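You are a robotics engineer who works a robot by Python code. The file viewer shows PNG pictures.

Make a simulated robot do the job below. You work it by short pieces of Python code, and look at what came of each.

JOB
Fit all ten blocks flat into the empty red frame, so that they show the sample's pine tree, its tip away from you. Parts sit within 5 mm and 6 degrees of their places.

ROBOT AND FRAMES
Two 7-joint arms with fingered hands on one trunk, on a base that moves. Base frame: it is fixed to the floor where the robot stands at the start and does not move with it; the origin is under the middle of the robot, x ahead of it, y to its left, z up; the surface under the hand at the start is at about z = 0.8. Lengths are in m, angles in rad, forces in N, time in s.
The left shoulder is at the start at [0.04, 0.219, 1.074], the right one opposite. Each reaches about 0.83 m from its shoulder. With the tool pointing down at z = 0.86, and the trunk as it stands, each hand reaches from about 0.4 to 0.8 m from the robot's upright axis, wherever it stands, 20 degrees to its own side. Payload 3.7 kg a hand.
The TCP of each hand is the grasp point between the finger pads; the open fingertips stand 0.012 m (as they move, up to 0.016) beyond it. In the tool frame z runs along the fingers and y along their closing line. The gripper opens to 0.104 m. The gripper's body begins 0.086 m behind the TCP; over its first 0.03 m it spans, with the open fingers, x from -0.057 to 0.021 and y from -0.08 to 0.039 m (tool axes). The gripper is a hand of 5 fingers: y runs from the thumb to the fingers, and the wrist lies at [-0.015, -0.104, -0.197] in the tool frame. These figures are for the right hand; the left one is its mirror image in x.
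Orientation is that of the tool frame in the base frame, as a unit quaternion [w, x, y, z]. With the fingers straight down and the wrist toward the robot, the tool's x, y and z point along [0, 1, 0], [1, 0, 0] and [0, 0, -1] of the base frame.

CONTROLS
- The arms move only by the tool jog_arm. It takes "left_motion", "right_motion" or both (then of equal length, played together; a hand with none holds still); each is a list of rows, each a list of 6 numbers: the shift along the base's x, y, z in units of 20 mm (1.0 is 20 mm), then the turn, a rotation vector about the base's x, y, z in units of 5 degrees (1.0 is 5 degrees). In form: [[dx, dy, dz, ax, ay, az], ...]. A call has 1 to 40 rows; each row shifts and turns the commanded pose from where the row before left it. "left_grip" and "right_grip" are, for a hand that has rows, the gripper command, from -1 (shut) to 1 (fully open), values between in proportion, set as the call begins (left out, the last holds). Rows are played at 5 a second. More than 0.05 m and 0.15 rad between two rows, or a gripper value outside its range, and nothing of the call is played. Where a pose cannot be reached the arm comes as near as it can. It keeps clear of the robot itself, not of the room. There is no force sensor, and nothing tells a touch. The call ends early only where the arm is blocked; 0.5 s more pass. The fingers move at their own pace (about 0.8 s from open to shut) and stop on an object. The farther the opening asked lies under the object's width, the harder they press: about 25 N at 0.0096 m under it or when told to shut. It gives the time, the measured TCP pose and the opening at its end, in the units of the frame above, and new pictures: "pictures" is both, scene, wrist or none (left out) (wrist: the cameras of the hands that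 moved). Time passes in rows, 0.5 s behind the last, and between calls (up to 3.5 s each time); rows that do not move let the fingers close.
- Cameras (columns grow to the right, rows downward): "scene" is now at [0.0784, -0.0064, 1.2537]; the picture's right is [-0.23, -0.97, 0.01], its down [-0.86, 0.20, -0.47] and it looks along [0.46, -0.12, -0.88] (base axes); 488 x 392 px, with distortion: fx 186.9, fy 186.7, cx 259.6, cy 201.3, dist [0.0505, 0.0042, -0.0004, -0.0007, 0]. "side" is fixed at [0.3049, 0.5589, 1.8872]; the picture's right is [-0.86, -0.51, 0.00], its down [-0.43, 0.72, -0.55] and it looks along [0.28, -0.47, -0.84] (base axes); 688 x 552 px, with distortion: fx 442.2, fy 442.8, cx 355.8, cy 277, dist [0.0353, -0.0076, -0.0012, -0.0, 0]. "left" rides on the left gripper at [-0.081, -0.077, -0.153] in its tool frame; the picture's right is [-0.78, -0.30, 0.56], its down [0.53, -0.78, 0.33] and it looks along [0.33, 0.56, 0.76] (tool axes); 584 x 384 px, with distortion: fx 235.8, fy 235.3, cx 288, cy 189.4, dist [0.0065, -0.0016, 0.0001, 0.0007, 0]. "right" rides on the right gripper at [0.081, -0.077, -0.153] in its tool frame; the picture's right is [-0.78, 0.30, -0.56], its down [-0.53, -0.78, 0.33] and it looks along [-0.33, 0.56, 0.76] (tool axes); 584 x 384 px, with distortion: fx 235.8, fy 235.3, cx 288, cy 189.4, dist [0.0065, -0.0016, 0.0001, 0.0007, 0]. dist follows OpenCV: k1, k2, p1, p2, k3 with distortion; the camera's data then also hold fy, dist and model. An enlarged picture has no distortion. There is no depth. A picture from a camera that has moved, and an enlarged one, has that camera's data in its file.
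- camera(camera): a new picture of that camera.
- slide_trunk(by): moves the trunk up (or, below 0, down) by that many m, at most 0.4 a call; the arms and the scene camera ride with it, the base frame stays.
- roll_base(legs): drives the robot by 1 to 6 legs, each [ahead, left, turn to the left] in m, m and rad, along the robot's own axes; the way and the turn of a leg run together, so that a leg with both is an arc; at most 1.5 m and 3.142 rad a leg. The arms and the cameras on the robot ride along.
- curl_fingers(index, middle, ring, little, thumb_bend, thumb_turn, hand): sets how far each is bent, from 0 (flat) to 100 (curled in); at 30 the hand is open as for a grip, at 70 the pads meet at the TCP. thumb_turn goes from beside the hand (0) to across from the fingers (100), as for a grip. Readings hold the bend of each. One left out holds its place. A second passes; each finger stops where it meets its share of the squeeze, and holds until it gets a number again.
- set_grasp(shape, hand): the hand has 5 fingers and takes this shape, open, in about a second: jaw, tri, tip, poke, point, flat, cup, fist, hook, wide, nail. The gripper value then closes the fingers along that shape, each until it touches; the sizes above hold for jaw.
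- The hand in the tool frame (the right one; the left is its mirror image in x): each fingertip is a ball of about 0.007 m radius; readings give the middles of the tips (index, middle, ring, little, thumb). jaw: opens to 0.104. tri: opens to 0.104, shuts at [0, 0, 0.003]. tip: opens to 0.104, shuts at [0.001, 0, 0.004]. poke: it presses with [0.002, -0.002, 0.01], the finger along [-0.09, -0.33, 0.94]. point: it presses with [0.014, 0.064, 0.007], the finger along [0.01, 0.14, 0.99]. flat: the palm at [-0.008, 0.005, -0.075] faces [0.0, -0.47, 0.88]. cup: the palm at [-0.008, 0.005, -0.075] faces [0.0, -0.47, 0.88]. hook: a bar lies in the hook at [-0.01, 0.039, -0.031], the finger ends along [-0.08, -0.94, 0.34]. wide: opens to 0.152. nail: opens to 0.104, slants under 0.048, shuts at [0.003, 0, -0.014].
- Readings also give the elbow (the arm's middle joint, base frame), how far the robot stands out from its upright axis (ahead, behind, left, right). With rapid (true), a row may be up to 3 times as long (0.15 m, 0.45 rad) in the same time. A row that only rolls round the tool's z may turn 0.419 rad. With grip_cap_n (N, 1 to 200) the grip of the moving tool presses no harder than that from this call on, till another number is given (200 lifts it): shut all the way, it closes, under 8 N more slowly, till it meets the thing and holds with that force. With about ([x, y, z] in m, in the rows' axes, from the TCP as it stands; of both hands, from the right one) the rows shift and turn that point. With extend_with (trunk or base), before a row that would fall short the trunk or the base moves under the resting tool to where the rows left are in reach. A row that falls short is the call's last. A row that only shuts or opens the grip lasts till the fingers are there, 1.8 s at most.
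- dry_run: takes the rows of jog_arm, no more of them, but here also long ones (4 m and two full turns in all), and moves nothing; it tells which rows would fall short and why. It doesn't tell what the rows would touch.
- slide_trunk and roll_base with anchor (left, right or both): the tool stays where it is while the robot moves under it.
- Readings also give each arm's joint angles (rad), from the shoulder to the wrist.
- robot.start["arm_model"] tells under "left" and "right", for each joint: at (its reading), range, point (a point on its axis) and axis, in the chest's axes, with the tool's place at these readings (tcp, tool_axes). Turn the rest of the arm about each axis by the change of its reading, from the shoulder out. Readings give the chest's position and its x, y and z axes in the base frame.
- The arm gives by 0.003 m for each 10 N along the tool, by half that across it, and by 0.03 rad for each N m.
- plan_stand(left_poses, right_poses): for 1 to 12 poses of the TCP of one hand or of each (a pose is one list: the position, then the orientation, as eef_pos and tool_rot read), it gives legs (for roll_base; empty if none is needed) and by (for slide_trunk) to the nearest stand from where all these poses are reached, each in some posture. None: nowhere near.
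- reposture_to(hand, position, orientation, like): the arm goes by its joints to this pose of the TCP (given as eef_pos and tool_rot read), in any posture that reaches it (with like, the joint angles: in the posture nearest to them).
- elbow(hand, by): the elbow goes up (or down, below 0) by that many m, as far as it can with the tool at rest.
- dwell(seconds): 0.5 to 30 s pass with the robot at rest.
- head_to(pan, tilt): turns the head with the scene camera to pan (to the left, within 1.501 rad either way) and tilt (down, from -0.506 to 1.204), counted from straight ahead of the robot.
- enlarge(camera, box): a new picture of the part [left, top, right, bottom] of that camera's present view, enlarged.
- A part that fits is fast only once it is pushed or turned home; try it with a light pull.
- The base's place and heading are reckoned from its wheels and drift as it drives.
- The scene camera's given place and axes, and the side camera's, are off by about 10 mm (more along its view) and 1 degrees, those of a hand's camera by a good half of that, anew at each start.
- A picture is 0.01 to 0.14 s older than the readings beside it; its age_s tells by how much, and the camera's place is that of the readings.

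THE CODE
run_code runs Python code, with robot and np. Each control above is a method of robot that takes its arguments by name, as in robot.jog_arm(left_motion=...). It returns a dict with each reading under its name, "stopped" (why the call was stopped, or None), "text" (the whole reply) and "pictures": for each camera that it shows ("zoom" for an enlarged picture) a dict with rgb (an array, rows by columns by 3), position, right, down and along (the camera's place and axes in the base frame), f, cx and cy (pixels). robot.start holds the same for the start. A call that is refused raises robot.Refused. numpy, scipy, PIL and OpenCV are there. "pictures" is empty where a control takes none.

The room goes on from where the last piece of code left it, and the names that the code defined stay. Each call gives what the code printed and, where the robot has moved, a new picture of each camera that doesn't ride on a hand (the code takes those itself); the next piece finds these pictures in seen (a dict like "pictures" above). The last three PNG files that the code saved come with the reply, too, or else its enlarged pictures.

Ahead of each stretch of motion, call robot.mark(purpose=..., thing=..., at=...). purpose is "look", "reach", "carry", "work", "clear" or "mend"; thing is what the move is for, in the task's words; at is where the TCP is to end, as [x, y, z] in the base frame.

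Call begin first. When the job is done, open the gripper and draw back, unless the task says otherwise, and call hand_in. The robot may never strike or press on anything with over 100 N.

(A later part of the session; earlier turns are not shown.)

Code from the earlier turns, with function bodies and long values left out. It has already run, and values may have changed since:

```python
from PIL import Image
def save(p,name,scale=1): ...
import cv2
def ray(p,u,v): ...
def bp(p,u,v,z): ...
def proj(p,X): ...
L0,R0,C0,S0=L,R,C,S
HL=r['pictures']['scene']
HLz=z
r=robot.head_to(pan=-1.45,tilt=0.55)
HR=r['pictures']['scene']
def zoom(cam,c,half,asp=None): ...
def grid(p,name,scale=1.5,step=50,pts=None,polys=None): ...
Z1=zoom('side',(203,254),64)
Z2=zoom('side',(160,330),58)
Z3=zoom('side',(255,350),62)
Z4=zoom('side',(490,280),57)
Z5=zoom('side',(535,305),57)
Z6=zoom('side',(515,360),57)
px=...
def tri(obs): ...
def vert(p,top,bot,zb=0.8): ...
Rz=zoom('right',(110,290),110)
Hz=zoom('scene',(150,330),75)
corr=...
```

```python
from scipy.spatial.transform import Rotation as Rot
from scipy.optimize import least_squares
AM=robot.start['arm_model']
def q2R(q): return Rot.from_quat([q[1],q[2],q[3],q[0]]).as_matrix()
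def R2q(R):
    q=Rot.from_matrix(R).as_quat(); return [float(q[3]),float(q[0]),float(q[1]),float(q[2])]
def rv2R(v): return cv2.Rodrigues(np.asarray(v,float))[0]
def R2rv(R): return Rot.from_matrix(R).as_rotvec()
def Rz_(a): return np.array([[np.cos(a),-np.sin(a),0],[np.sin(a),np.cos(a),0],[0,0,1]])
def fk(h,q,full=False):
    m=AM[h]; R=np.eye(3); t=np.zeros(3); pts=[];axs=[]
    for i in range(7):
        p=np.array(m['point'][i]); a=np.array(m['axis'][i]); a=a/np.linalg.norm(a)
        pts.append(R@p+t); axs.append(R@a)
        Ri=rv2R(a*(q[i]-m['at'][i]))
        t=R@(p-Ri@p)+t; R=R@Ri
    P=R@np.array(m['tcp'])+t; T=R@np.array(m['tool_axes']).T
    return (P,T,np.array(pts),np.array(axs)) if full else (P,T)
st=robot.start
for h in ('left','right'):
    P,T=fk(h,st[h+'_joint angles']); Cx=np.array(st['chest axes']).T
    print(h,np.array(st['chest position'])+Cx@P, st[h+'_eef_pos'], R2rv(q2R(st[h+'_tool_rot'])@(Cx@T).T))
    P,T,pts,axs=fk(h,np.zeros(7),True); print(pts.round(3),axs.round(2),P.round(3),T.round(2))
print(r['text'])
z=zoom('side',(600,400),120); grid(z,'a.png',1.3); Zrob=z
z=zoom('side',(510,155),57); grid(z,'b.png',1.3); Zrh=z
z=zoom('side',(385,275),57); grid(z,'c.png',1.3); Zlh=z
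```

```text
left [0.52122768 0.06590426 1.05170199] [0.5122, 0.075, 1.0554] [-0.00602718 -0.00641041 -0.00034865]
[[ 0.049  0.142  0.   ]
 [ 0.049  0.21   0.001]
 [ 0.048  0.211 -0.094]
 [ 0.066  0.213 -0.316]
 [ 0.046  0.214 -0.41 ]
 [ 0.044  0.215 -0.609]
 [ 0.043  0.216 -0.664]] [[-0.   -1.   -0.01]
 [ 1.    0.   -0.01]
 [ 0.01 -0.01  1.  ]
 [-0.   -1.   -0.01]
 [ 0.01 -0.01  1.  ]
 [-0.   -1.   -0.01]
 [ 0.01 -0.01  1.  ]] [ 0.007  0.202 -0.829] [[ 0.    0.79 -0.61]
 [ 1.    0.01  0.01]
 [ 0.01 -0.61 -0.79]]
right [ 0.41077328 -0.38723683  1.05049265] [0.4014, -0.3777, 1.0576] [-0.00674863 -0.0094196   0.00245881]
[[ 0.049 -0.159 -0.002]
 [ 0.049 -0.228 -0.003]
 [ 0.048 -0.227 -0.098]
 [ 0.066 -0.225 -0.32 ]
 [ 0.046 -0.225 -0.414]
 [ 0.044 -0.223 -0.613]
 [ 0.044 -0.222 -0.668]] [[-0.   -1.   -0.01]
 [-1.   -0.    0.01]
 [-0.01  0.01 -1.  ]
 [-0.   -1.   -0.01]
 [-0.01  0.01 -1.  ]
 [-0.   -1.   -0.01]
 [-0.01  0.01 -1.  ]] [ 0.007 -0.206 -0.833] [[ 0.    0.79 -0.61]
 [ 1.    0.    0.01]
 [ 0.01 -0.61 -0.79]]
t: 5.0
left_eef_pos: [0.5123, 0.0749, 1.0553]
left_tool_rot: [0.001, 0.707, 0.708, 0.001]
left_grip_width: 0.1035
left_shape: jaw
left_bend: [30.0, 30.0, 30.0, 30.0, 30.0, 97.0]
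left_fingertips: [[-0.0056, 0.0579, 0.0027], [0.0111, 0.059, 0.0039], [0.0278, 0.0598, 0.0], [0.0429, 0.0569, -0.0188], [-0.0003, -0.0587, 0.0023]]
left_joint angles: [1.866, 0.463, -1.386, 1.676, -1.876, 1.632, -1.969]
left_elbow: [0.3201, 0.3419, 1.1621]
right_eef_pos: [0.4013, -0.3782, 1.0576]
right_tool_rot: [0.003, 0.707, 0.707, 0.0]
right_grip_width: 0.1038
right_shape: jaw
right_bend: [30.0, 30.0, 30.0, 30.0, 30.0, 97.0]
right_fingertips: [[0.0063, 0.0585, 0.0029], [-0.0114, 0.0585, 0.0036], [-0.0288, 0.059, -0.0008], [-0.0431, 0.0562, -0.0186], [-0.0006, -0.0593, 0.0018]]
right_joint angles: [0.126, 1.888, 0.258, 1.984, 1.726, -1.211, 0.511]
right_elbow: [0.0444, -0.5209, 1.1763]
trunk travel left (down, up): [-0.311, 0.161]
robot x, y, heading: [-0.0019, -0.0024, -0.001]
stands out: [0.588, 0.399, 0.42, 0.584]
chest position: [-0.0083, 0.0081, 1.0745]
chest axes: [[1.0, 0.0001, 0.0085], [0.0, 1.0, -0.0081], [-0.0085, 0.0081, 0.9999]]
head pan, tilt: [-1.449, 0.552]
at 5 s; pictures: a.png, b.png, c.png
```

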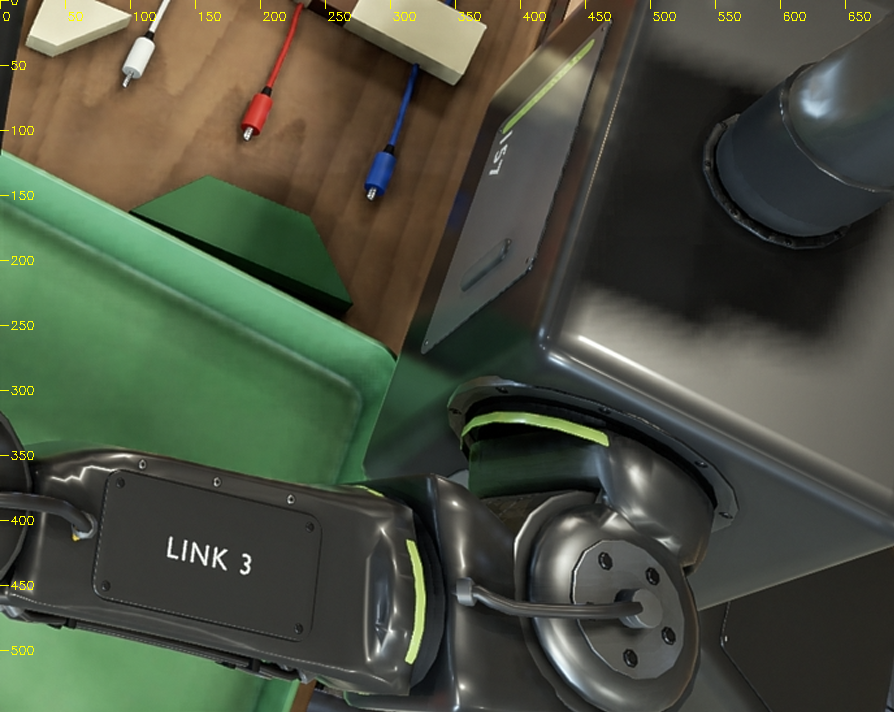

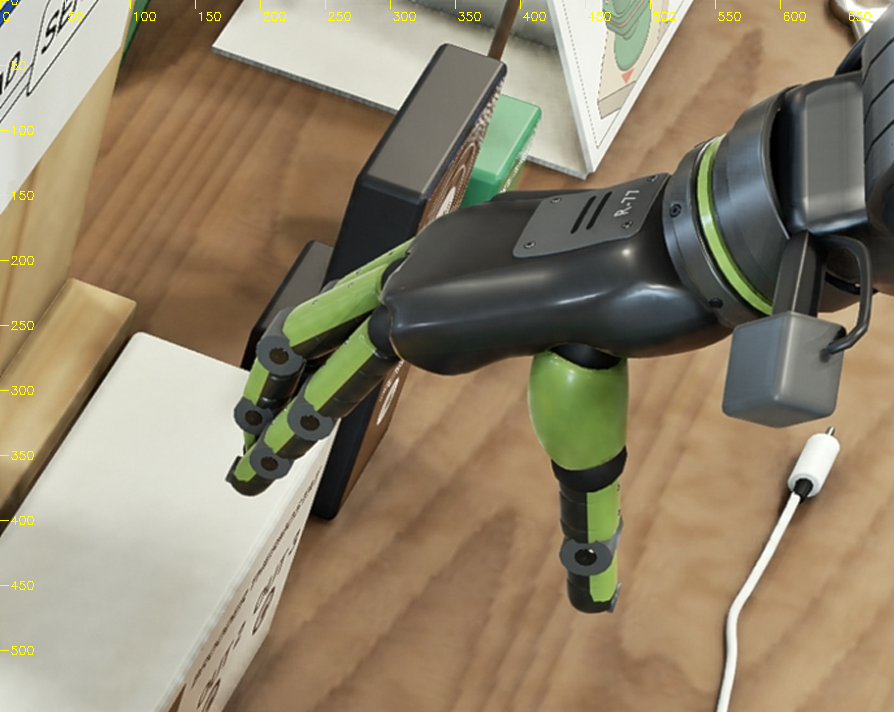

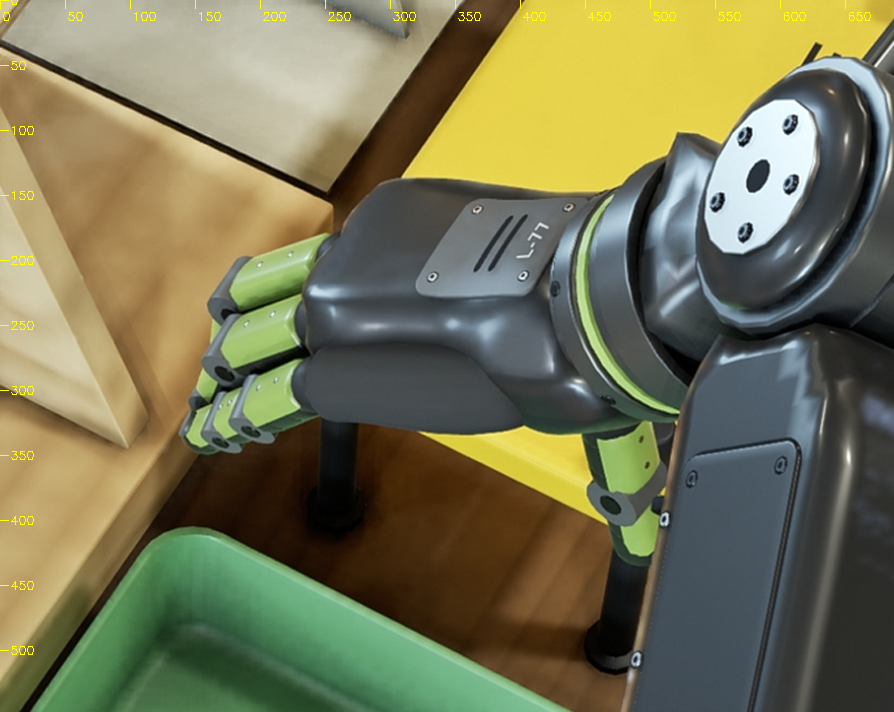

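```python
import time
# arm model in an untilted robot frame: shoulder at (0.04,+-0.219,1.074+lift)
CH0=np.array(st['chest position']); CX0=np.array(st['chest axes']).T
CORR={}
for h in ('left','right'):
    P,T=fk(h,st[h+'_joint angles'])
    Rc=q2R(st[h+'_tool_rot'])@T.T
    CORR[h]=(Rc,np.array(st[h+'_eef_pos'])-Rc@P)
def fkr(h,q,lift=0):
    P,T,pts,axs=fk(h,q,True); Rc,tc=CORR[h]; t=tc+[0,0,lift]
    return Rc@P+t,Rc@T,pts@Rc.T+t,axs@Rc.T
LO=np.array(AM['left']['range'])[:,0]; HI=np.array(AM['left']['range'])[:,1]
RD=np.array([[0,1,0],[1,0,0],[0,0,-1]],float).T
def toolR(yaw_deg,tilt_deg=0):
    # yaw: direction of tool y (thumb->fingers); tilt>0: fingers lean toward +y of the tool
    R=Rz_(np.radians(yaw_deg))@RD
    return R@rv2R([-np.radians(tilt_deg),0,0])
def ik(h,P,T,q0,lift=0,it=80,margin=0.05):
    q=np.array(q0,float)
    for i in range(it):
        p,t,pts,axs=fkr(h,q,lift)
        e=np.r_[P-p,0.3*R2rv(T@t.T)]
        if np.linalg.norm(e)<5e-4: return q,True
        J=np.vstack([np.cross(axs,p-pts).T,0.3*axs.T])
        n=np.linalg.norm(e); e=e*min(1,0.1/n)
        w=np.ones(7)
        for k in range(2):
            Jw=J*w
            dq=w*(Jw.T@np.linalg.solve(Jw@Jw.T+1e-4*np.eye(6),e))
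            bad=((q+dq>HI-margin)&(dq>0))|((q+dq<LO+margin)&(dq<0))
            if not bad.any(): break
            w[bad]=0.02
        q=np.clip(q+dq,LO+margin,HI-margin)
    return q,False
def selfclear(h,q,lift=0):
    p,t,pts,axs=fkr(h,q,lift)
    el,wr=pts[3],pts[5]
    S_=np.vstack([np.linspace(el,wr,6),np.linspace(wr,p-0.07*t[:,2],4)])
    lo=np.array([-0.2,-0.14,0.85+lift]);hi=np.array([0.11,0.14,1.4+lift])
    d=np.linalg.norm(np.maximum(0,np.maximum(lo-S_,S_-hi)),axis=1)
    return d.min()-0.05, el
rng=np.random.default_rng(0)
def anyik(h,P,T,lift,n=6):
    for k in range(n):
        q0=st[h+'_joint angles'] if k==0 else rng.uniform(LO,HI)
        q,ok=ik(h,np.array(P,float),T,q0,lift,it=50)
        if ok:
            c,el=selfclear(h,q,lift)
            if c>0 and el[2]>0.92: return q
    return None
t0=time.time()
for lift in (0,0.15):
    print('lift',lift)
    for y in (0.0,-0.2,-0.4):
        for x in (0.2,0.3,0.4,0.55,0.7):
            print(x,y,''.join('#' if anyik('right',[x,y,0.82],toolR(a),lift,4) is not None else '.' for a in range(-150,181,30)))
print(time.time()-t0)
```

```text
lift 0
0.2 0.0 #.#.......#.
0.3 0.0 ..#..##.....
0.4 0.0 ..######..##
0.55 0.0 ..###..#.#..
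0.7 0.0 .....##.....
0.2 -0.2 ##.......###
0.3 -0.2 .#.....#####
0.4 -0.2 #.#.######..
0.55 -0.2 #.#.######..
0.7 -0.2 ....#.#.....
0.2 -0.4 #.....######
0.3 -0.4 #.#..#######
0.4 -0.4 ############
0.55 -0.4 .#######....
0.7 -0.4 ....##......
lift 0.15
0.2 0.0 ###.....####
0.3 0.0 ##.########.
0.4 0.0 ...#########
0.55 0.0 ...#####....
0.7 0.0 ............
0.2 -0.2 .##....#####
0.3 -0.2 .####.######
0.4 -0.2 #####.#.###.
0.55 -0.2 ..##.####...
0.7 -0.2 .....#......
0.2 -0.4 ############
0.3 -0.4 ############
0.4 -0.4 ############
0.55 -0.4 .#######....
0.7 -0.4 ............
40.951738357543945
at 5 s; pictures: none, as the robot has not moved
```

```python
def Rx_(a): c,s=np.cos(a),np.sin(a); return np.array([[1,0,0],[0,c,-s],[0,s,c]])
def Ry_(a): c,s=np.cos(a),np.sin(a); return np.array([[c,0,s],[0,1,0],[-s,0,c]])
GEO={}
for h,sg in (('left',1),('right',-1)):
    p,t,pts,axs=fkr(h,np.zeros(7))
    # remove the chassis tilt
    B=np.stack([axs[1]*sg,-axs[0],axs[2]*sg],1); U,_,Vt=np.linalg.svd(B); B=U@Vt
    GEO[h]=dict(sg=sg,B=B,S=pts[1],e=B.T@(pts[3]-pts[1]),f=B.T@(pts[5]-pts[3]),tcp=B.T@(p-pts[5]),T=B.T@t)
    print(h,{k:np.round(v,4).tolist() for k,v in GEO[h].items()})
def aik(h,P,T,lift=0,phis=np.radians(np.arange(-180,180,5))):
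    """all solutions: rows of q(7), phi, branch, elbow(3), wrist(3)"""
    g=GEO[h]; sg=g['sg']; B=g['B']; S_=g['S']+[0,0,lift]
    R7=B.T@T@g['T'].T; W=B.T@(np.array(P)-S_)-R7@g['tcp']; d=np.linalg.norm(W)
    e=g['e']*[1,0,1]; f=g['f']*[1,0,1]; le,lf=np.linalg.norm(e),np.linalg.norm(f)
    c=(d*d-le*le-lf*lf)/(2*le*lf)
    if abs(c)>1: return np.zeros((0,15))
    a0=np.arctan2(e[0],-e[2])-np.arctan2(f[0],-f[2]); q4=np.arccos(c)+a0
    if not LO[3]<q4<HI[3]: return np.zeros((0,15))
    w0=e+Ry_(-q4)@f; n0=w0/np.linalg.norm(w0); m0=e-(e@n0)*n0; m0/=np.linalg.norm(m0); F0=np.stack([n0,m0,np.cross(n0,m0)],1)
    n=W/d; dn=np.array([0,0,-1.]); m1=dn-(dn@n)*n; m1/=np.linalg.norm(m1); m2=np.cross(n,m1)*sg
    m=np.cos(phis)[:,None]*m1+np.sin(phis)[:,None]*m2
    F=np.stack([np.tile(n,(len(phis),1)),m,np.cross(n,m)],2); R3=F@F0.T
    E=Rot.from_matrix(R3).as_euler('YXZ'); Rw=np.transpose(R3@Ry_(-q4),(0,2,1))@R7; Ew=Rot.from_matrix(Rw).as_euler('ZYZ')
    el=(R3@e)@B.T+S_; wr=B@W+S_
    wrap=lambda a:(a+np.pi)%(2*np.pi)-np.pi
    out=[]
    for b1 in (0,1):
        E1=E if b1==0 else np.stack([E[:,0]+np.pi,np.pi-E[:,1],E[:,2]+np.pi],1)
        for b2 in (0,1):
            E2=Ew if b2==0 else np.stack([Ew[:,0]+np.pi,-Ew[:,1],Ew[:,2]+np.pi],1)
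            q=wrap(np.stack([-E1[:,0],sg*E1[:,1],sg*E1[:,2],np.full(len(phis),q4),sg*E2[:,0],-E2[:,1],sg*E2[:,2]],1))
            out.append(np.c_[q,phis,np.full(len(phis),2*b1+b2),el,np.tile(wr,(len(phis),1))])
    out=np.vstack(out); ok=((out[:,:7]>LO+0.03)&(out[:,:7]<HI-0.03)).all(1)
    return out[ok]
import warnings; warnings.filterwarnings('ignore')
def good(h,P,T,lift=0,zmin=0.93):
    s=aik(h,P,T,lift)
    if not len(s): return s
    el=s[:,9:12];wr=s[:,12:15]; lo=np.array([-0.2,-0.14,0.85+lift]);hi=np.array([0.11,0.14,1.4+lift])
    dm=np.full(len(s),9.)
    for a in np.linspace(0,1,6):
        X=el*(1-a)+wr*a; dm=np.minimum(dm,np.linalg.norm(np.maximum(0,np.maximum(lo-X,X-hi)),axis=1))
    return s[(dm>0.06)&(el[:,2]>zmin)]
for h in ('left','right'):
    s=aik(h,st[h+'_eef_pos'],q2R(st[h+'_tool_rot'])); i=np.argmin(np.abs(s[:,:7]-st[h+'_joint angles']).max(1)); print(s[i].round(2),st[h+'_joint angles'])
def code(s):
    if not len(s): return '.'
    b=set((s[:,8]%2).astype(int)); return 'B' if len(b)==2 else ('n' if 0 in b else 'p')
for lift in (0,0.08,0.15):
    print('lift',lift,'yaw -165..180 step 15')
    for y in (0.1,-0.05,-0.2,-0.35,-0.5):
        print(y,' | '.join('%.2f '%x+''.join(code(good('right',[x,y,0.82],toolR(a),lift)) for a in range(-165,181,15)) for x in (0.25,0.35,0.45,0.55,0.68)))
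```

```text
left {'sg': 1, 'B': [[1.0, 0.0004, -0.0064], [-0.0003, 1.0, 0.006], [0.0064, -0.006, 1.0]], 'S': [0.0317, 0.228, 1.0737], 'e': [0.02, 0.0, -0.3171], 'f': [-0.02, -0.0001, -0.2928], 'tcp': [-0.0353, -0.015, -0.2203], 'T': [[0.0, 0.7987, -0.6019], [1.0, 0.0001, 0.0], [0.0, -0.6018, -0.7987]]}
right {'sg': -1, 'B': [[1.0, -0.0024, -0.0093], [0.0025, 1.0, 0.0068], [0.0093, -0.0068, 0.9999]], 'S': [0.0307, -0.211, 1.0764], 'e': [0.0201, -0.0, -0.3172], 'f': [-0.0199, 0.0001, -0.2927], 'tcp': [-0.0353, 0.015, -0.2204], 'T': [[-0.0, 0.7987, -0.6018], [1.0, 0.0001, -0.0001], [-0.0002, -0.6019, -0.7987]]}
[ 1.89  0.46 -1.41  1.67 -1.86  1.61 -1.96  1.57  1.    0.31  0.35  1.17
  0.41  0.09  1.25] [1.868, 0.461, -1.386, 1.674, -1.876, 1.634, -1.969]
[ 0.15  1.93  0.21  1.98  1.75 -1.17  0.5   1.66  2.    0.03 -0.51  1.19
  0.3  -0.39  1.25] [0.122, 1.89, 0.26, 1.983, 1.728, -1.21, 0.511]
lift 0 yaw -165..180 step 15
0.1 0.25 BBBBB...p.....BBBBBBBBBB | 0.35 BBBBBppBBBBBBBBBBBBBBBBB | 0.45 ......BBBBBBBBBBBBBBBBB. | 0.55 ........BBBBBBBBBBB..... | 0.68 ........................
-0.05 0.25 BBBBBBBp.........BBBBBBB | 0.35 BBBBBBBBBBBBBBBBBBBBBBBB | 0.45 BBBpBBBBBBBBBBBBBBBBBBBB | 0.55 ....BBBBBBBBBBBBBBBB.... | 0.68 ........BBBBBBB.........
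-0.2 0.25 BBBBBB...........BBBBBBB | 0.35 BBBBppBBB....BBBBBBBBBBB | 0.45 BBppBBBBBBBBBBBBBBBBBBBB | 0.55 .BBBBBBBBBBBBBBBBBBBB... | 0.68 .......BBBBBBBB.........
-0.35 0.25 BBBpp........BBBBBBBBBBB | 0.35 BBppBBBBBBBBBBBBBBBBBBBB | 0.45 BBBBBBBBBBBBBBBBBBBBBBBB | 0.55 .BBBBBBBBBBBBBBBBB...... | 0.68 .......BBBBBBB..........
-0.5 0.25 BBBBBBBBBBBBBBBBBBBBBBBB | 0.35 BBBBBBBBBBBBBBBBBBBBBBBB | 0.45 BBBBBBBBBBBBBBBBBBB...BB | 0.55 ...BBBBBBBBBBBB......... | 0.68 ........BB..............
lift 0.08 yaw -165..180 step 15
0.1 0.25 BBBB..........BBBBBBBBBB | 0.35 BBB...pBBBBBBBBBBBBBBBBB | 0.45 .......BBBBBBBBBBBBBBB.. | 0.55 ........BBBBBBBBBB...... | 0.68 ........................
-0.05 0.25 BBBBBBBB........BBBBBBBB | 0.35 BBBBBppBBBBBBBBBBBBBBBBB | 0.45 BBBpBBBBBBBBBBBBBBBBBBBB | 0.55 ....BBBBBBBBBBBBBBBB.... | 0.68 .........BBBBBB.........
-0.2 0.25 BBBBBBB........BBBBBBBBB | 0.35 BBBBppBBBBBBBBBBBBBBBBBB | 0.45 BBppBBBBBBBBBBBBBBBBBBBB | 0.55 ..BBBBBBBBBBBBBBBBBB.... | 0.68 .......BBBBBBBB.........
-0.35 0.25 BBBBBB.....BBBBBBBBBBBBB | 0.35 BBppBBBBBBBBBBBBBBBBBBBB | 0.45 BBBBBBBBBBBBBBBBBBBBBBBB | 0.55 ..BBBBBBBBBBBBBBBB...... | 0.68 .......BBBBBB...........
-0.5 0.25 BBBBBBBBBBBBBBBBBBBBBBBB | 0.35 BBBBBBBBBBBBBBBBBBBBBBBB | 0.45 BBBBBBBBBBBBBBBBBB.....B | 0.55 ...BBBBBBBBBBBB......... | 0.68 ........................
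lift 0.15 yaw -165..180 step 15
0.1 0.25 BBBB....B.....BBBBBBBBBB | 0.35 B.....BBBBBBBBBBBBBBBBBB | 0.45 .......BBBBBBBBBBBBBB... | 0.55 .........BBBBBBBBB...... | 0.68 ........................
-0.05 0.25 BBBBBBBB......nBBBBBBBBB | 0.35 BBBBBppBBBBBBnBBBBBBBBBB | 0.45 BBppBBBBBBBBBBBBBBBBBBBB | 0.55 .....BBBBBBBBBBBBBB..... | 0.68 ..........BBBB..........
-0.2 0.25 BBBBBBBB...nnBBBBBBBBBBB | 0.35 BBBBpBBBBBnnBBBBBBBBBBBB | 0.45 BBppBBBBBBBBBBBBBBBBBBBB | 0.55 ...BBBBBBBBBBBBBBBB..... | 0.68 ........BBBBBB..........
-0.35 0.25 BBBBBBBBnnBBBBBBBBBBBBBB | 0.35 BBBBBBBBBnBBBBBBBBBBBBBB | 0.45 BBBBBBBBBBBBBBBBBBBBBBBB | 0.55 ...BBBBBBBBBBBBBB....... | 0.68 ........BBBB............
-0.5 0.25 BBBBBBBnBBBBBBBBBBBBBBBB | 0.35 BBBBBBBBBBBBBBBBBBBBBBBB | 0.45 BBBBBBBBBBBBBBBBB....... | 0.55 ....BBBBBBBBBB.......... | 0.68 ........................
at 5 s; pictures: none, as the robot has not moved
```

```python
# more calibration pictures while the head still looks to the right
Hz2=zoom('scene',(60,290),60); Hz3=zoom('scene',(95,205),50); Hz4=zoom('scene',(215,200),50)
stR=r
robot.mark(purpose='look',thing='the five near blocks',at=[0.512,0.075,1.055])
r=robot.head_to(pan=-0.1,tilt=0.95); stC=r; C1=r['pictures']['scene']
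Cz1=zoom('scene',(325,205),62); Cz2=zoom('scene',(270,265),62); Cz3=zoom('scene',(160,95),62)
grid(Cz1,'a.png',2);grid(Cz2,'b.png',2);grid(Cz3,'c.png',2)
```

```text
at 7 s; pictures: scene, side, a.png, b.png, c.png
```

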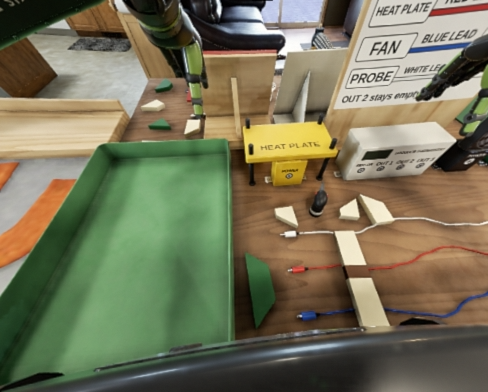

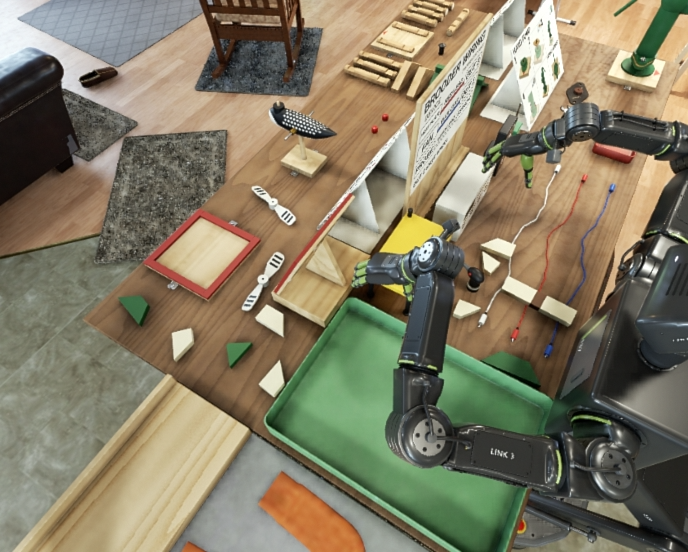

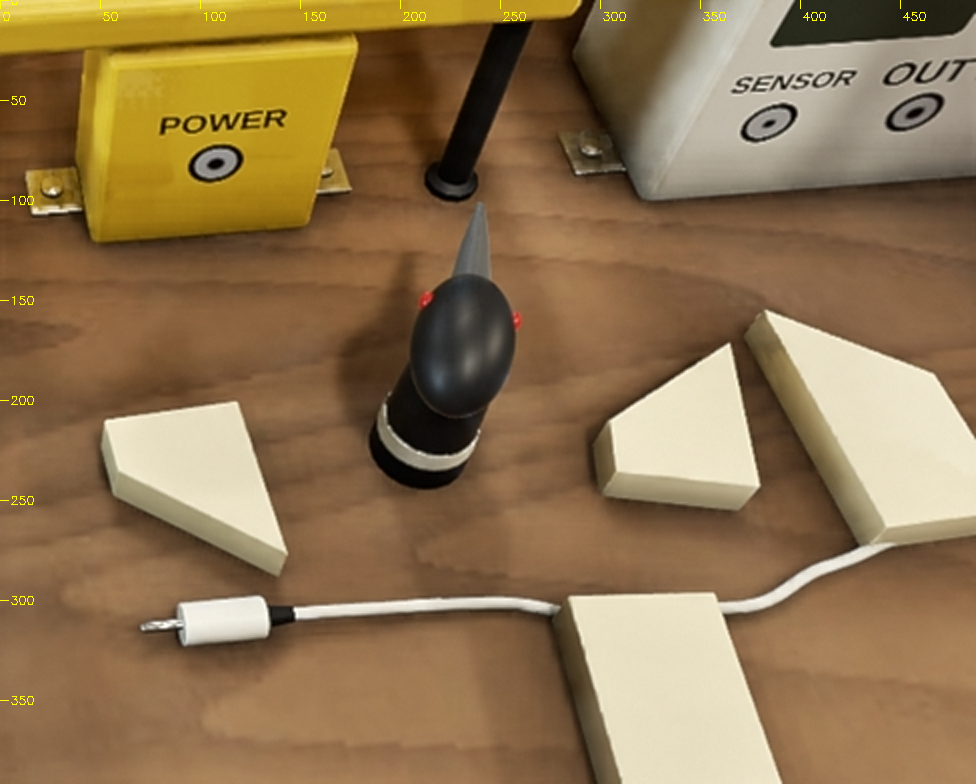

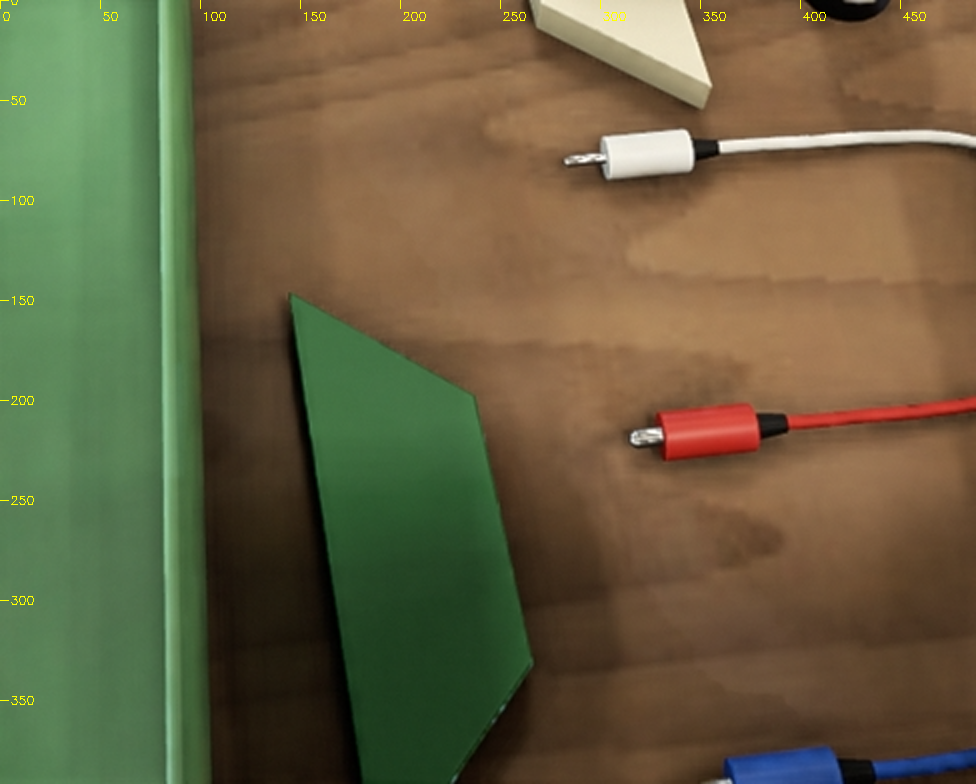

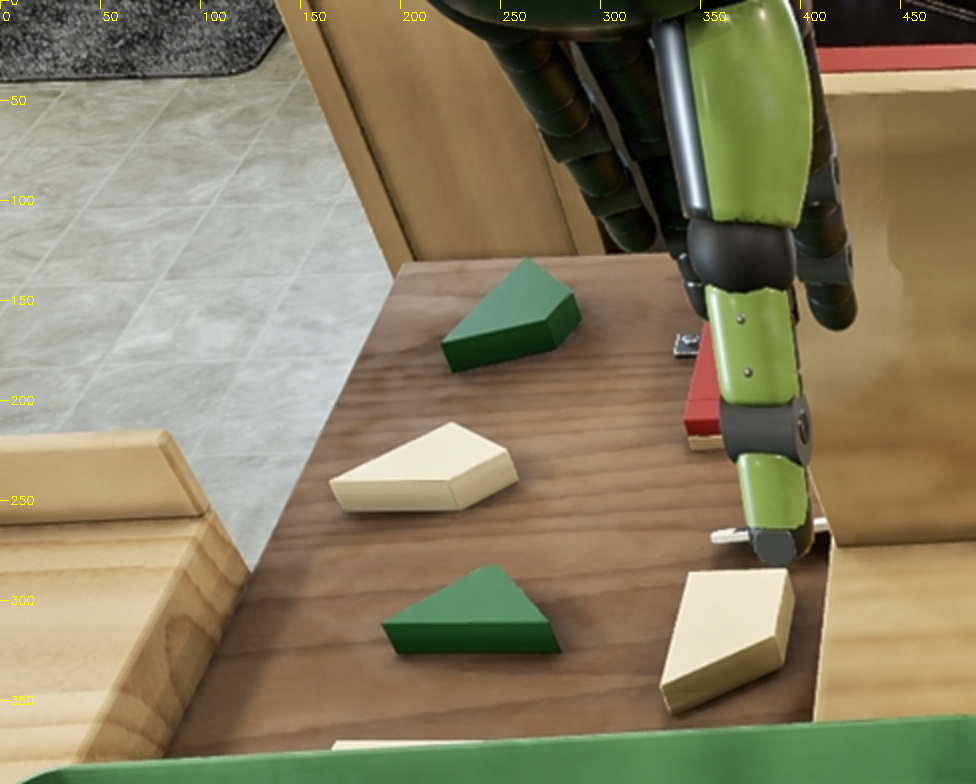

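```python
Lz1=zoom('left',(300,250),110); Lz2=zoom('left',(440,190),130); Rz2=zoom('right',(280,250),150); Rz3=zoom('right',(140,140),140)
def sheet(ps,name,scale=1.0,cols=2,**kw):
    ims=[]
    for i,p in enumerate(ps):
        k={a:(b[i] if isinstance(b,tuple) else b) for a,b in kw.items()}
        grid(p,'/tmp/_t.png',scale,**k); ims.append(Image.open('/tmp/_t.png').copy())
    w=max(i.width for i in ims);h=max(i.height for i in ims); rows=(len(ims)+cols-1)//cols
    o=Image.new('RGB',(w*cols,h*rows))
    for i,m in enumerate(ims): o.paste(m,((i%cols)*w,(i//cols)*h))
    o.save(name)
def tips(s,h): return np.array(s[h+'_eef_pos'])+np.array(s[h+'_fingertips'])@q2R(s[h+'_tool_rot']).T
grid(Lz1,'a.png',1.5,pts=tips(stC,'left')); grid(Rz2,'b.png',1.5,pts=tips(stC,'right')); grid(Rz3,'c.png',1.5)
```

```text
at 7 s; pictures: a.png, b.png, c.png
```

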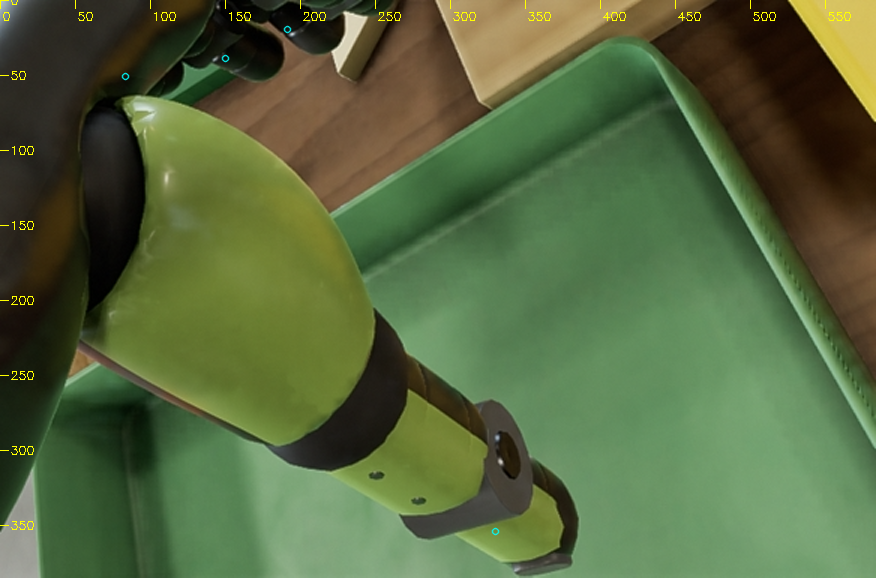

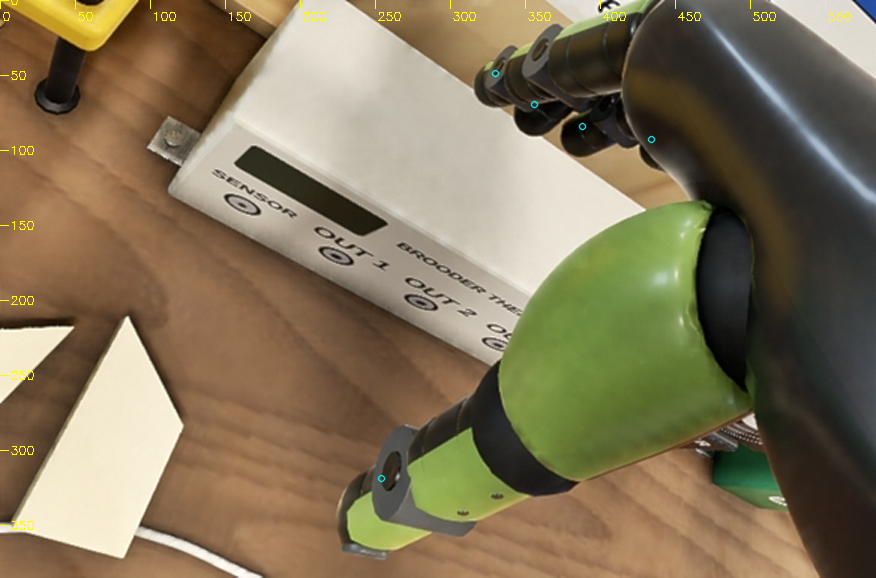

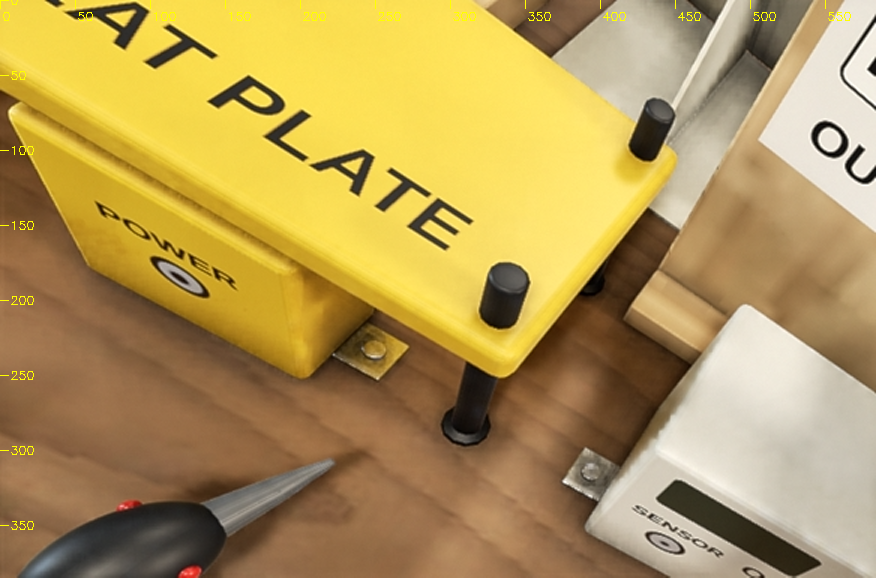

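```python
Cz4=zoom('scene',(285,150),62); Z7=zoom('side',(405,250),75)
grid(Lz2,'a.png',1.5); grid(Cz4,'b.png',2); grid(Z7,'c.png',1.3)
```

```text
at 7 s; pictures: a.png, b.png, c.png
```

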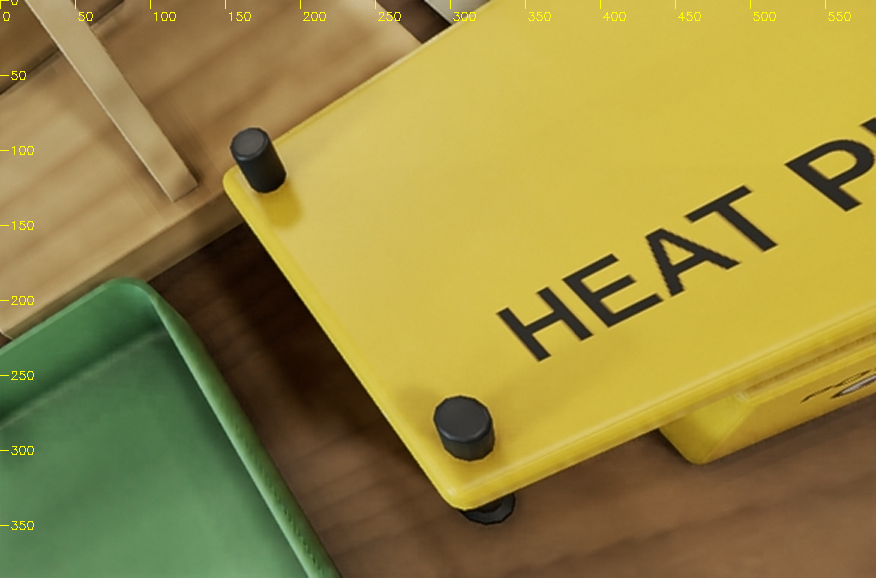

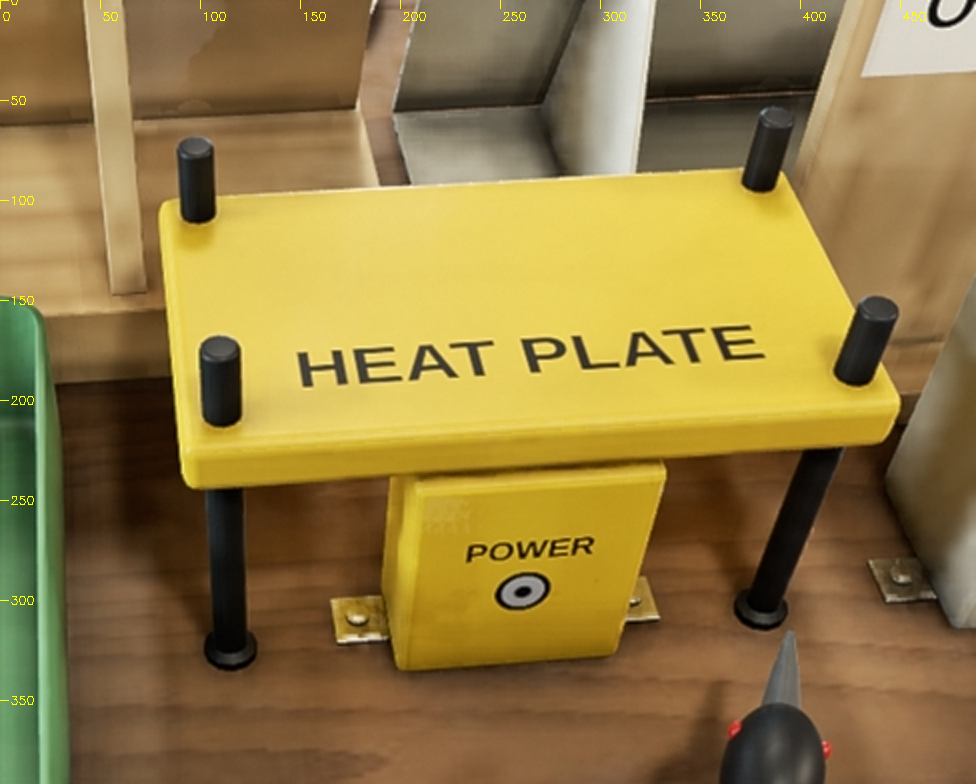

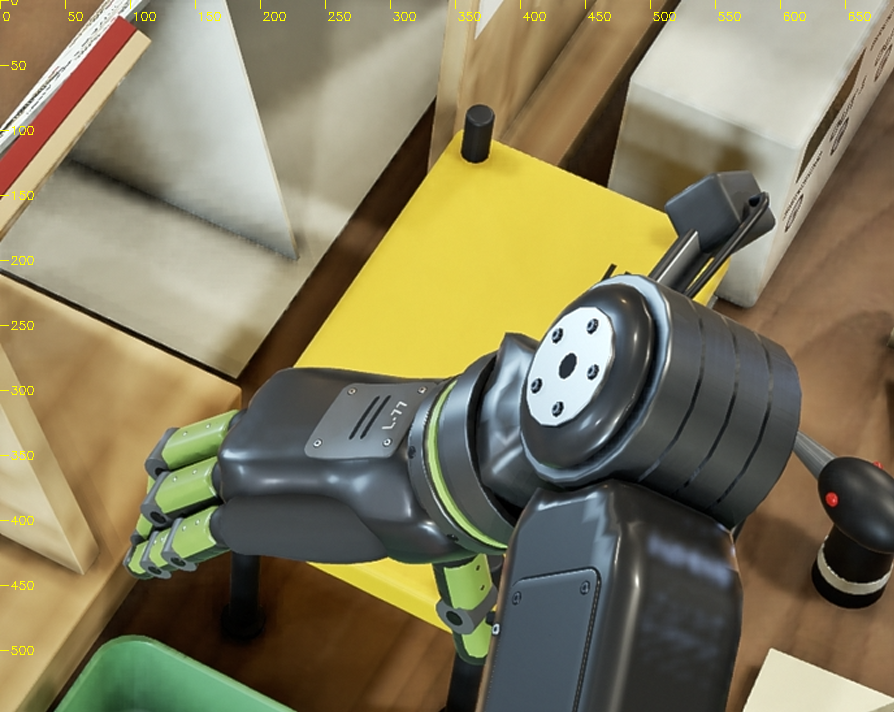

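```python
for p in (Z1,Z2,Z3,Z4,Z5,Z6,Z7,Zrob,Zrh,Zlh,S0): p['cam']='side'
for p in (Hz,Hz2,Hz3,Hz4,Cz1,Cz2,Cz3,Cz4,C0,C1,HL,HR,HLz): p['cam']='scene'
for p in (Lz1,Lz2,L0): p['cam']='left'
for p in (Rz,Rz2,Rz3,R0): p['cam']='right'
CAM={c:np.zeros(6) for c in ('side','scene','left','right')}
def campose(p,cam=None):
    d=(cam or CAM)[p['cam']]; R=np.stack([p['right'],p['down'],p['along']],1).astype(float)
    U,_,Vt=np.linalg.svd(R); R=U@Vt
    return np.array(p['position'])+R@d[:3], R@rv2R(d[3:])
def cal(p,cam=None):
    o,R=campose(p,cam); q=dict(p); q.update(position=o,right=R[:,0],down=R[:,1],along=R[:,2]); return q
def pj(p,X,cam=None):
    o,R=campose(p,cam); c=(np.atleast_2d(X)-o)@R
    return np.stack([p['f']*c[:,0]/c[:,2]+p['cx'],p['f']*c[:,1]/c[:,2]+p['cy']],1)
# shapes in mm; local x = tree's right, local y = tree's up; origin: middle of the row height
SH=dict(H=48.5,T=16.,L=196.,b1=153.,t1=70.6,b2=116.,t2=39.,b3=80.,t3=6.,l1=62.,s1=20.,l2=78.,s2=38.,l3=93.,s3=57.)
KIND=dict(bar=('bar',0),gB=('g',1),gM=('g',2),gT=('g',3),n1=('L',1),n2=('R',1),c3=('L',2),c1=('R',2),n3=('L',3),c2=('R',3))
def outline(n,sh=None):
    sh=sh or SH; k,i=KIND[n]; h=sh['H']/2   # order: bottom-left, bottom-right, top-right, top-left; creams have their straight side at x=0
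    if k=='bar': a=sh['L']/2; P=[(-a,-h),(a,-h),(a,h),(-a,h)]
    elif k=='g': b,t=sh['b%d'%i]/2,sh['t%d'%i]/2; P=[(-b,-h),(b,-h),(t,h),(-t,h)]
    elif k=='L': P=[(0,-h),(sh['s%d'%i],-h),(sh['l%d'%i],h),(0,h)]
    else: P=[(-sh['s%d'%i],-h),(0,-h),(0,h),(-sh['l%d'%i],h)]
    return np.array(P)/1000
def bR(ps): return Rz_(ps[3]-np.pi/2)@rv2R([ps[4],ps[5],0])   # ps: x,y,z(bottom),direction of 'up',two tilts
def verts(n,ps,sh=None):
    sh=sh or SH; o=outline(n,sh); V=np.vstack([np.c_[o,np.full(4,sh['T']/1000)],np.c_[o,np.zeros(4)]])
    return V@bR(ps).T+ps[:3]
def D(p,s,u,v): return (p,(u+.5)/s-.5,(v+.5)/s-.5)
OBS=[]
def add(name,*obs,sig=1.0):
    for p,u,v in obs: OBS.append((p,name,u,v,sig))
idx=dict(gM=[0,1,2,3],c1=[2,3,0,1],gT=[3,0,1,2],c2=[1,2,3,0],c3=[2,3,0,1],n1=[3,0,1,2],n2=[3,0,1,2],n3=[1,2,3,0],bar=[0,1,2,3],gB=[3,0,1,2])
idx['bar']=[3,0,1,2]
for n,ii in idx.items():
    for i,(u,v) in zip(ii,px[n][1]): add((n,i),(px[n][0],u,v))
for k,o in corr.items():
    n=k[:-1].rstrip('_'); add((n,idx[n]['abcd'.index(k[-1])]),*o[1:])
for n,p,pts in [('n1',Cz1,[(237,402),(104,421),(116,471),(287,552)]),('n2',Cz1,[(730,343),(611,421),(616,472),(760,486)]),('n3',Cz1,[(936,374),(766,310),(886,528)]),('bar',Cz1,[(715,593),(569,597)]),
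  ('gB',Cz2,[(474,396),(290,293),None,(532,662)]),('gM',Cz3,[(527,258),(442,342),(547,320),(573,293)]),('c1',Cz3,[(452,422),(330,481),(451,480),(508,448)]),('gT',Cz3,[(485,566),(381,623),(548,622),(497,566)]),('c2',Cz3,[(787,569),(688,573),(660,686),(777,637)])]:
    for i,q in zip(idx[n],pts):
        if q: add((n,i),D(p,2,*q))
add(('c1',7),D(Cz3,2,342,511));add(('c1',4),D(Cz3,2,456,510));add(('gT',4),D(Cz3,2,397,653));add(('gT',5),D(Cz3,2,560,653));add(('c2',7),D(Cz3,2,671,714));add(('n2',5),D(Cz1,2,605,496));add(('n2',6),D(Cz1,2,739,510));add(('gM',5),D(Cz3,2,453,372))
add('postFR',D(Rz3,1.5,659,110),D(Cz4,2,777,117),D(Z7,1.3,480,114))
add('postNR',D(Rz3,1.5,508,277),D(Cz4,2,879,308))
add('postFL',D(Lz2,1.5,249,142),D(Cz4,2,195,146)); add('postNL',D(Lz2,1.5,461,416),D(Cz4,2,220,348))
add('txtH',D(Lz2,1.5,496,311),D(Cz4,2,297,353)); add('txtT',D(Lz2,1.5,747,186),D(Cz4,2,492,341),D(Rz3,1.5,215,56))
add('txtE',D(Rz3,1.5,447,250),D(Cz4,2,765,358))
add('brace1',D(Lz2,1.5,174,202),D(Cz4,2,112,295),D(Z7,1.3,83,573)); add('brace2',D(Lz2,1.5,197,189),D(Cz4,2,146,292))
add('power',D(Rz3,1.5,180,277),D(Cz4,2,523,591),D(Cz1,2,215,163)); add('sensor',D(Rz3,1.5,665,543),D(Cz1,2,769,122),D(Hz,1.5,109,90),D(Z7,1.3,794,212))
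add('beak',D(Rz3,1.5,333,461),D(Cz1,2,479,202)); add('eye',D(Rz3,1.5,128,507),D(Cz1,2,425,299),(Z4,226,239))
add('@L.thumb',D(Lz1,1.5,533,517),D(Cz3,2,779,538),sig=3); add('@R.thumb',D(Rz2,1.5,370,517),D(Zrh,1.3,592,592),sig=3)
add('@L.index',D(Cz3,2,831,305),sig=3); add('@R.index',D(Zrh,1.3,248,476),D(Rz2,1.5,497,85),sig=3)
add('@L.s1',D(Lz1,1.5,376,475),D(Cz3,2,741,319)); add('@L.s2',D(Lz1,1.5,418,500),D(Cz3,2,747,372)); add('@L.ax',D(Lz1,1.5,507,453),D(Cz3,2,803,425),sig=2)
add('@R.ax',D(Rz2,1.5,391,470),D(Zrh,1.3,587,556),sig=2)
for nm,a,b in [('p1',(529,244),(477,208)),('p2',(556,199),(432,276)),('p3',(655,179),(523,275)),('p4',(627,225),(569,207))]:
    add('@R.'+nm,D(Zrh,1.3,*a),sig=2); add('@L.'+nm,D(Zlh,1.3,*b),sig=2)
for o in OBS: o[0].setdefault('st',stC)
up0=dict(gM=255,c1=47,gT=-6,c2=89,c3=-5,n1=-86,n2=-103,n3=93,bar=-94,gB=-85)
BL={}
for n in idx:
    P=np.array([bp(px[n][0],u,v,0.82) for u,v in px[n][1]]); ps=np.array([0,0,0.8,np.radians(up0[n]),0,0]); ps[:2]=P.mean(0)[:2]-verts(n,ps).mean(0)[:2]; BL[n]=ps
PT={}
for nm in set(o[1] for o in OBS if isinstance(o[1],str)):
    if nm[0]=='@':
        k=nm[3:]
        if k not in('thumb','index'): PT['@'+k]=np.array([0,-0.06,-0.02]) if k[0]!='p' else np.array([-0.01,-0.03,-0.14])
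    else: PT[nm]=tri([(o[0],o[2],o[3]) for o in OBS if o[1]==nm])[0]
SIGC=dict(side=(0.007,0.011),scene=(0.007,0.011),left=(0.004,0.007),right=(0.004,0.007))
def X_of(o,bl,sh,pt):
    nm=o[1]
    if not isinstance(nm,str): return verts(nm[0],bl[nm[0]],sh)[nm[1]]
    if nm[0]!='@': return pt[nm]
    h='left' if nm[1]=='L' else 'right'; k=nm[3:]; s=o[0]['st']
    if k in('thumb','index'): return tips(s,h)[4 if k=='thumb' else 0]
    return np.array(s[h+'_eef_pos'])+q2R(s[h+'_tool_rot'])@(pt['@'+k]*([-1,1,1] if h=='left' else 1))
def BA():
    global TZ
    cn=list(CAM);bn=list(BL);sn=list(SH);pn=list(PT)
    x0=np.r_[np.concatenate([CAM[c] for c in cn]),np.concatenate([BL[b] for b in bn]),np.array([SH[s] for s in sn])/1000,np.concatenate([PT[k] for k in pn]),0.8]
    def un(x):
        i=0;cam={c:x[6*j:6*j+6] for j,c in enumerate(cn)};i=24
        bl={b:x[i+6*j:i+6*j+6] for j,b in enumerate(bn)};i+=6*len(bn)
        sh={s:x[i+j]*1000 for j,s in enumerate(sn)};i+=len(sn)
        return cam,bl,sh,{k:x[i+3*j:i+3*j+3] for j,k in enumerate(pn)},x[-1]
    def f(x):
        cam,bl,sh,pt,tz=un(x); r=[]
        for o in OBS: r.append((pj(o[0],X_of(o,bl,sh,pt),cam)[0]-o[2:4])/o[4])
        for c in cn: r.append(cam[c]/np.repeat(SIGC[c],3))
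        for b in bn:
            fl=b not in('bar','n3'); r.append([(bl[b][2]-tz)/(2e-4 if fl else 5e-3),bl[b][4]/(1e-3 if fl else .1),bl[b][5]/(1e-3 if fl else .1)])
        return np.concatenate(r)
    s=least_squares(f,x0,x_scale='jac',max_nfev=30)
    cam,bl,sh,pt,TZ=un(s.x); CAM.update(cam);BL.update(bl);SH.update(sh);PT.update(pt)
    sd=np.sqrt(np.diag(np.linalg.pinv(s.jac.T@s.jac)))
    e=np.linalg.norm(s.fun[:2*len(OBS)].reshape(-1,2),axis=1); print('rms',np.sqrt((e**2).mean()),'TZ',TZ,'+-',sd[-1])
    for i in np.argsort(-e)[:8]: print(OBS[i][0]['cam'],OBS[i][1],e[i].round(1))
    for j,c in enumerate(cn): print(c,(CAM[c][:3]*1000).round(1),np.degrees(CAM[c][3:]).round(2),'+-',(sd[6*j:6*j+3]*1000).round(1))
    print({k:round(v,1) for k,v in SH.items()})
    for b in bn: print(b,BL[b][:3].round(4),np.degrees(BL[b][3:]).round(1))
    print({k:v.round(3).tolist() for k,v in PT.items()})
BA()
```

```text
rms 0.9993414056295706 TZ 0.8023413808237453 +- 0.0014722108160266374
side ('bar', 3) 4.3
side ('c3', 0) 2.8
side ('n1', 1) 2.7
side ('c2', 3) 2.6
scene ('n2', 5) 2.3
side ('gT', 0) 2.3
scene ('c1', 0) 2.0
side ('n2', 0) 1.9
side [4.2 2.2 2.4] [ 0.34 -0.15  0.07] +- [2.2 2.9 2.2]
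scene [5.5 0.7 6.7] [-0.97  0.31  0.25] +- [0.7 1.  0.5]
left [-6.1  2.9 -4.1] [ 0.69 -0.21 -0.01] +- [0.8 1.2 1.4]
right [ 1.8 -4.2  4.6] [ 0.28 -0.14  0.36] +- [0.9 0.9 1. ]
{'H': np.float64(48.7), 'T': np.float64(16.1), 'L': np.float64(198.1), 'b1': np.float64(152.9), 't1': np.float64(70.8), 'b2': np.float64(116.6), 't2': np.float64(39.1), 'b3': np.float64(80.4), 't3': np.float64(6.2), 'l1': np.float64(62.4), 's1': np.float64(20.8), 'l2': np.float64(77.8), 's2': np.float64(38.8), 'l3': np.float64(93.9), 's3': np.float64(57.4)}
gM [1.1355 0.3409 0.8023] [254.9  -0.   -0. ]
c1 [0.9748 0.337  0.8024] [47.3  0.   0. ]
gT [0.8206 0.3086 0.8023] [-4.9 -0.   0. ]
c2 [0.8296 0.1822 0.8024] [88.7  0.   0. ]
c3 [0.6836 0.3517 0.8023] [-5. -0.  0.]
n1 [ 0.3745 -0.1039  0.8023] [-86.2   0.   -0. ]
n2 [ 0.3283 -0.2792  0.8024] [-103.3    0.     0. ]
n3 [ 0.3041 -0.3648  0.8025] [92.5 -1.  -0.1]
bar [ 0.1878 -0.2392  0.8033] [-94.4   0.1  -0.3]
gB [ 0.183  -0.0197  0.8023] [-85.1  -0.    0. ]
{'txtH': [0.516, -0.054, 0.923], '@p2': [-0.027, -0.0, -0.116], 'brace1': [0.667, 0.012, 0.841], 'postNR': [0.486, -0.244, 0.951], '@ax': [0.011, -0.053, -0.021], '@p4': [-0.002, -0.025, -0.134], 'postNL': [0.487, -0.025, 0.949], '@s1': [0.002, -0.053, -0.044], 'postFL': [0.601, -0.025, 0.951], 'sensor': [0.466, -0.355, 0.847], 'power': [0.466, -0.135, 0.846], '@p3': [-0.027, -0.025, -0.134], 'postFR': [0.601, -0.244, 0.951], '@p1': [-0.002, 0.0, -0.116], 'txtT': [0.515, -0.123, 0.924], 'eye': [0.38, -0.187, 0.865], '@s2': [0.002, -0.056, -0.034], 'beak': [0.426, -0.223, 0.859], 'txtE': [0.498, -0.217, 0.923], 'brace2': [0.663, -0.002, 0.844]}
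at 7 s; pictures: none, as the robot has not moved
```

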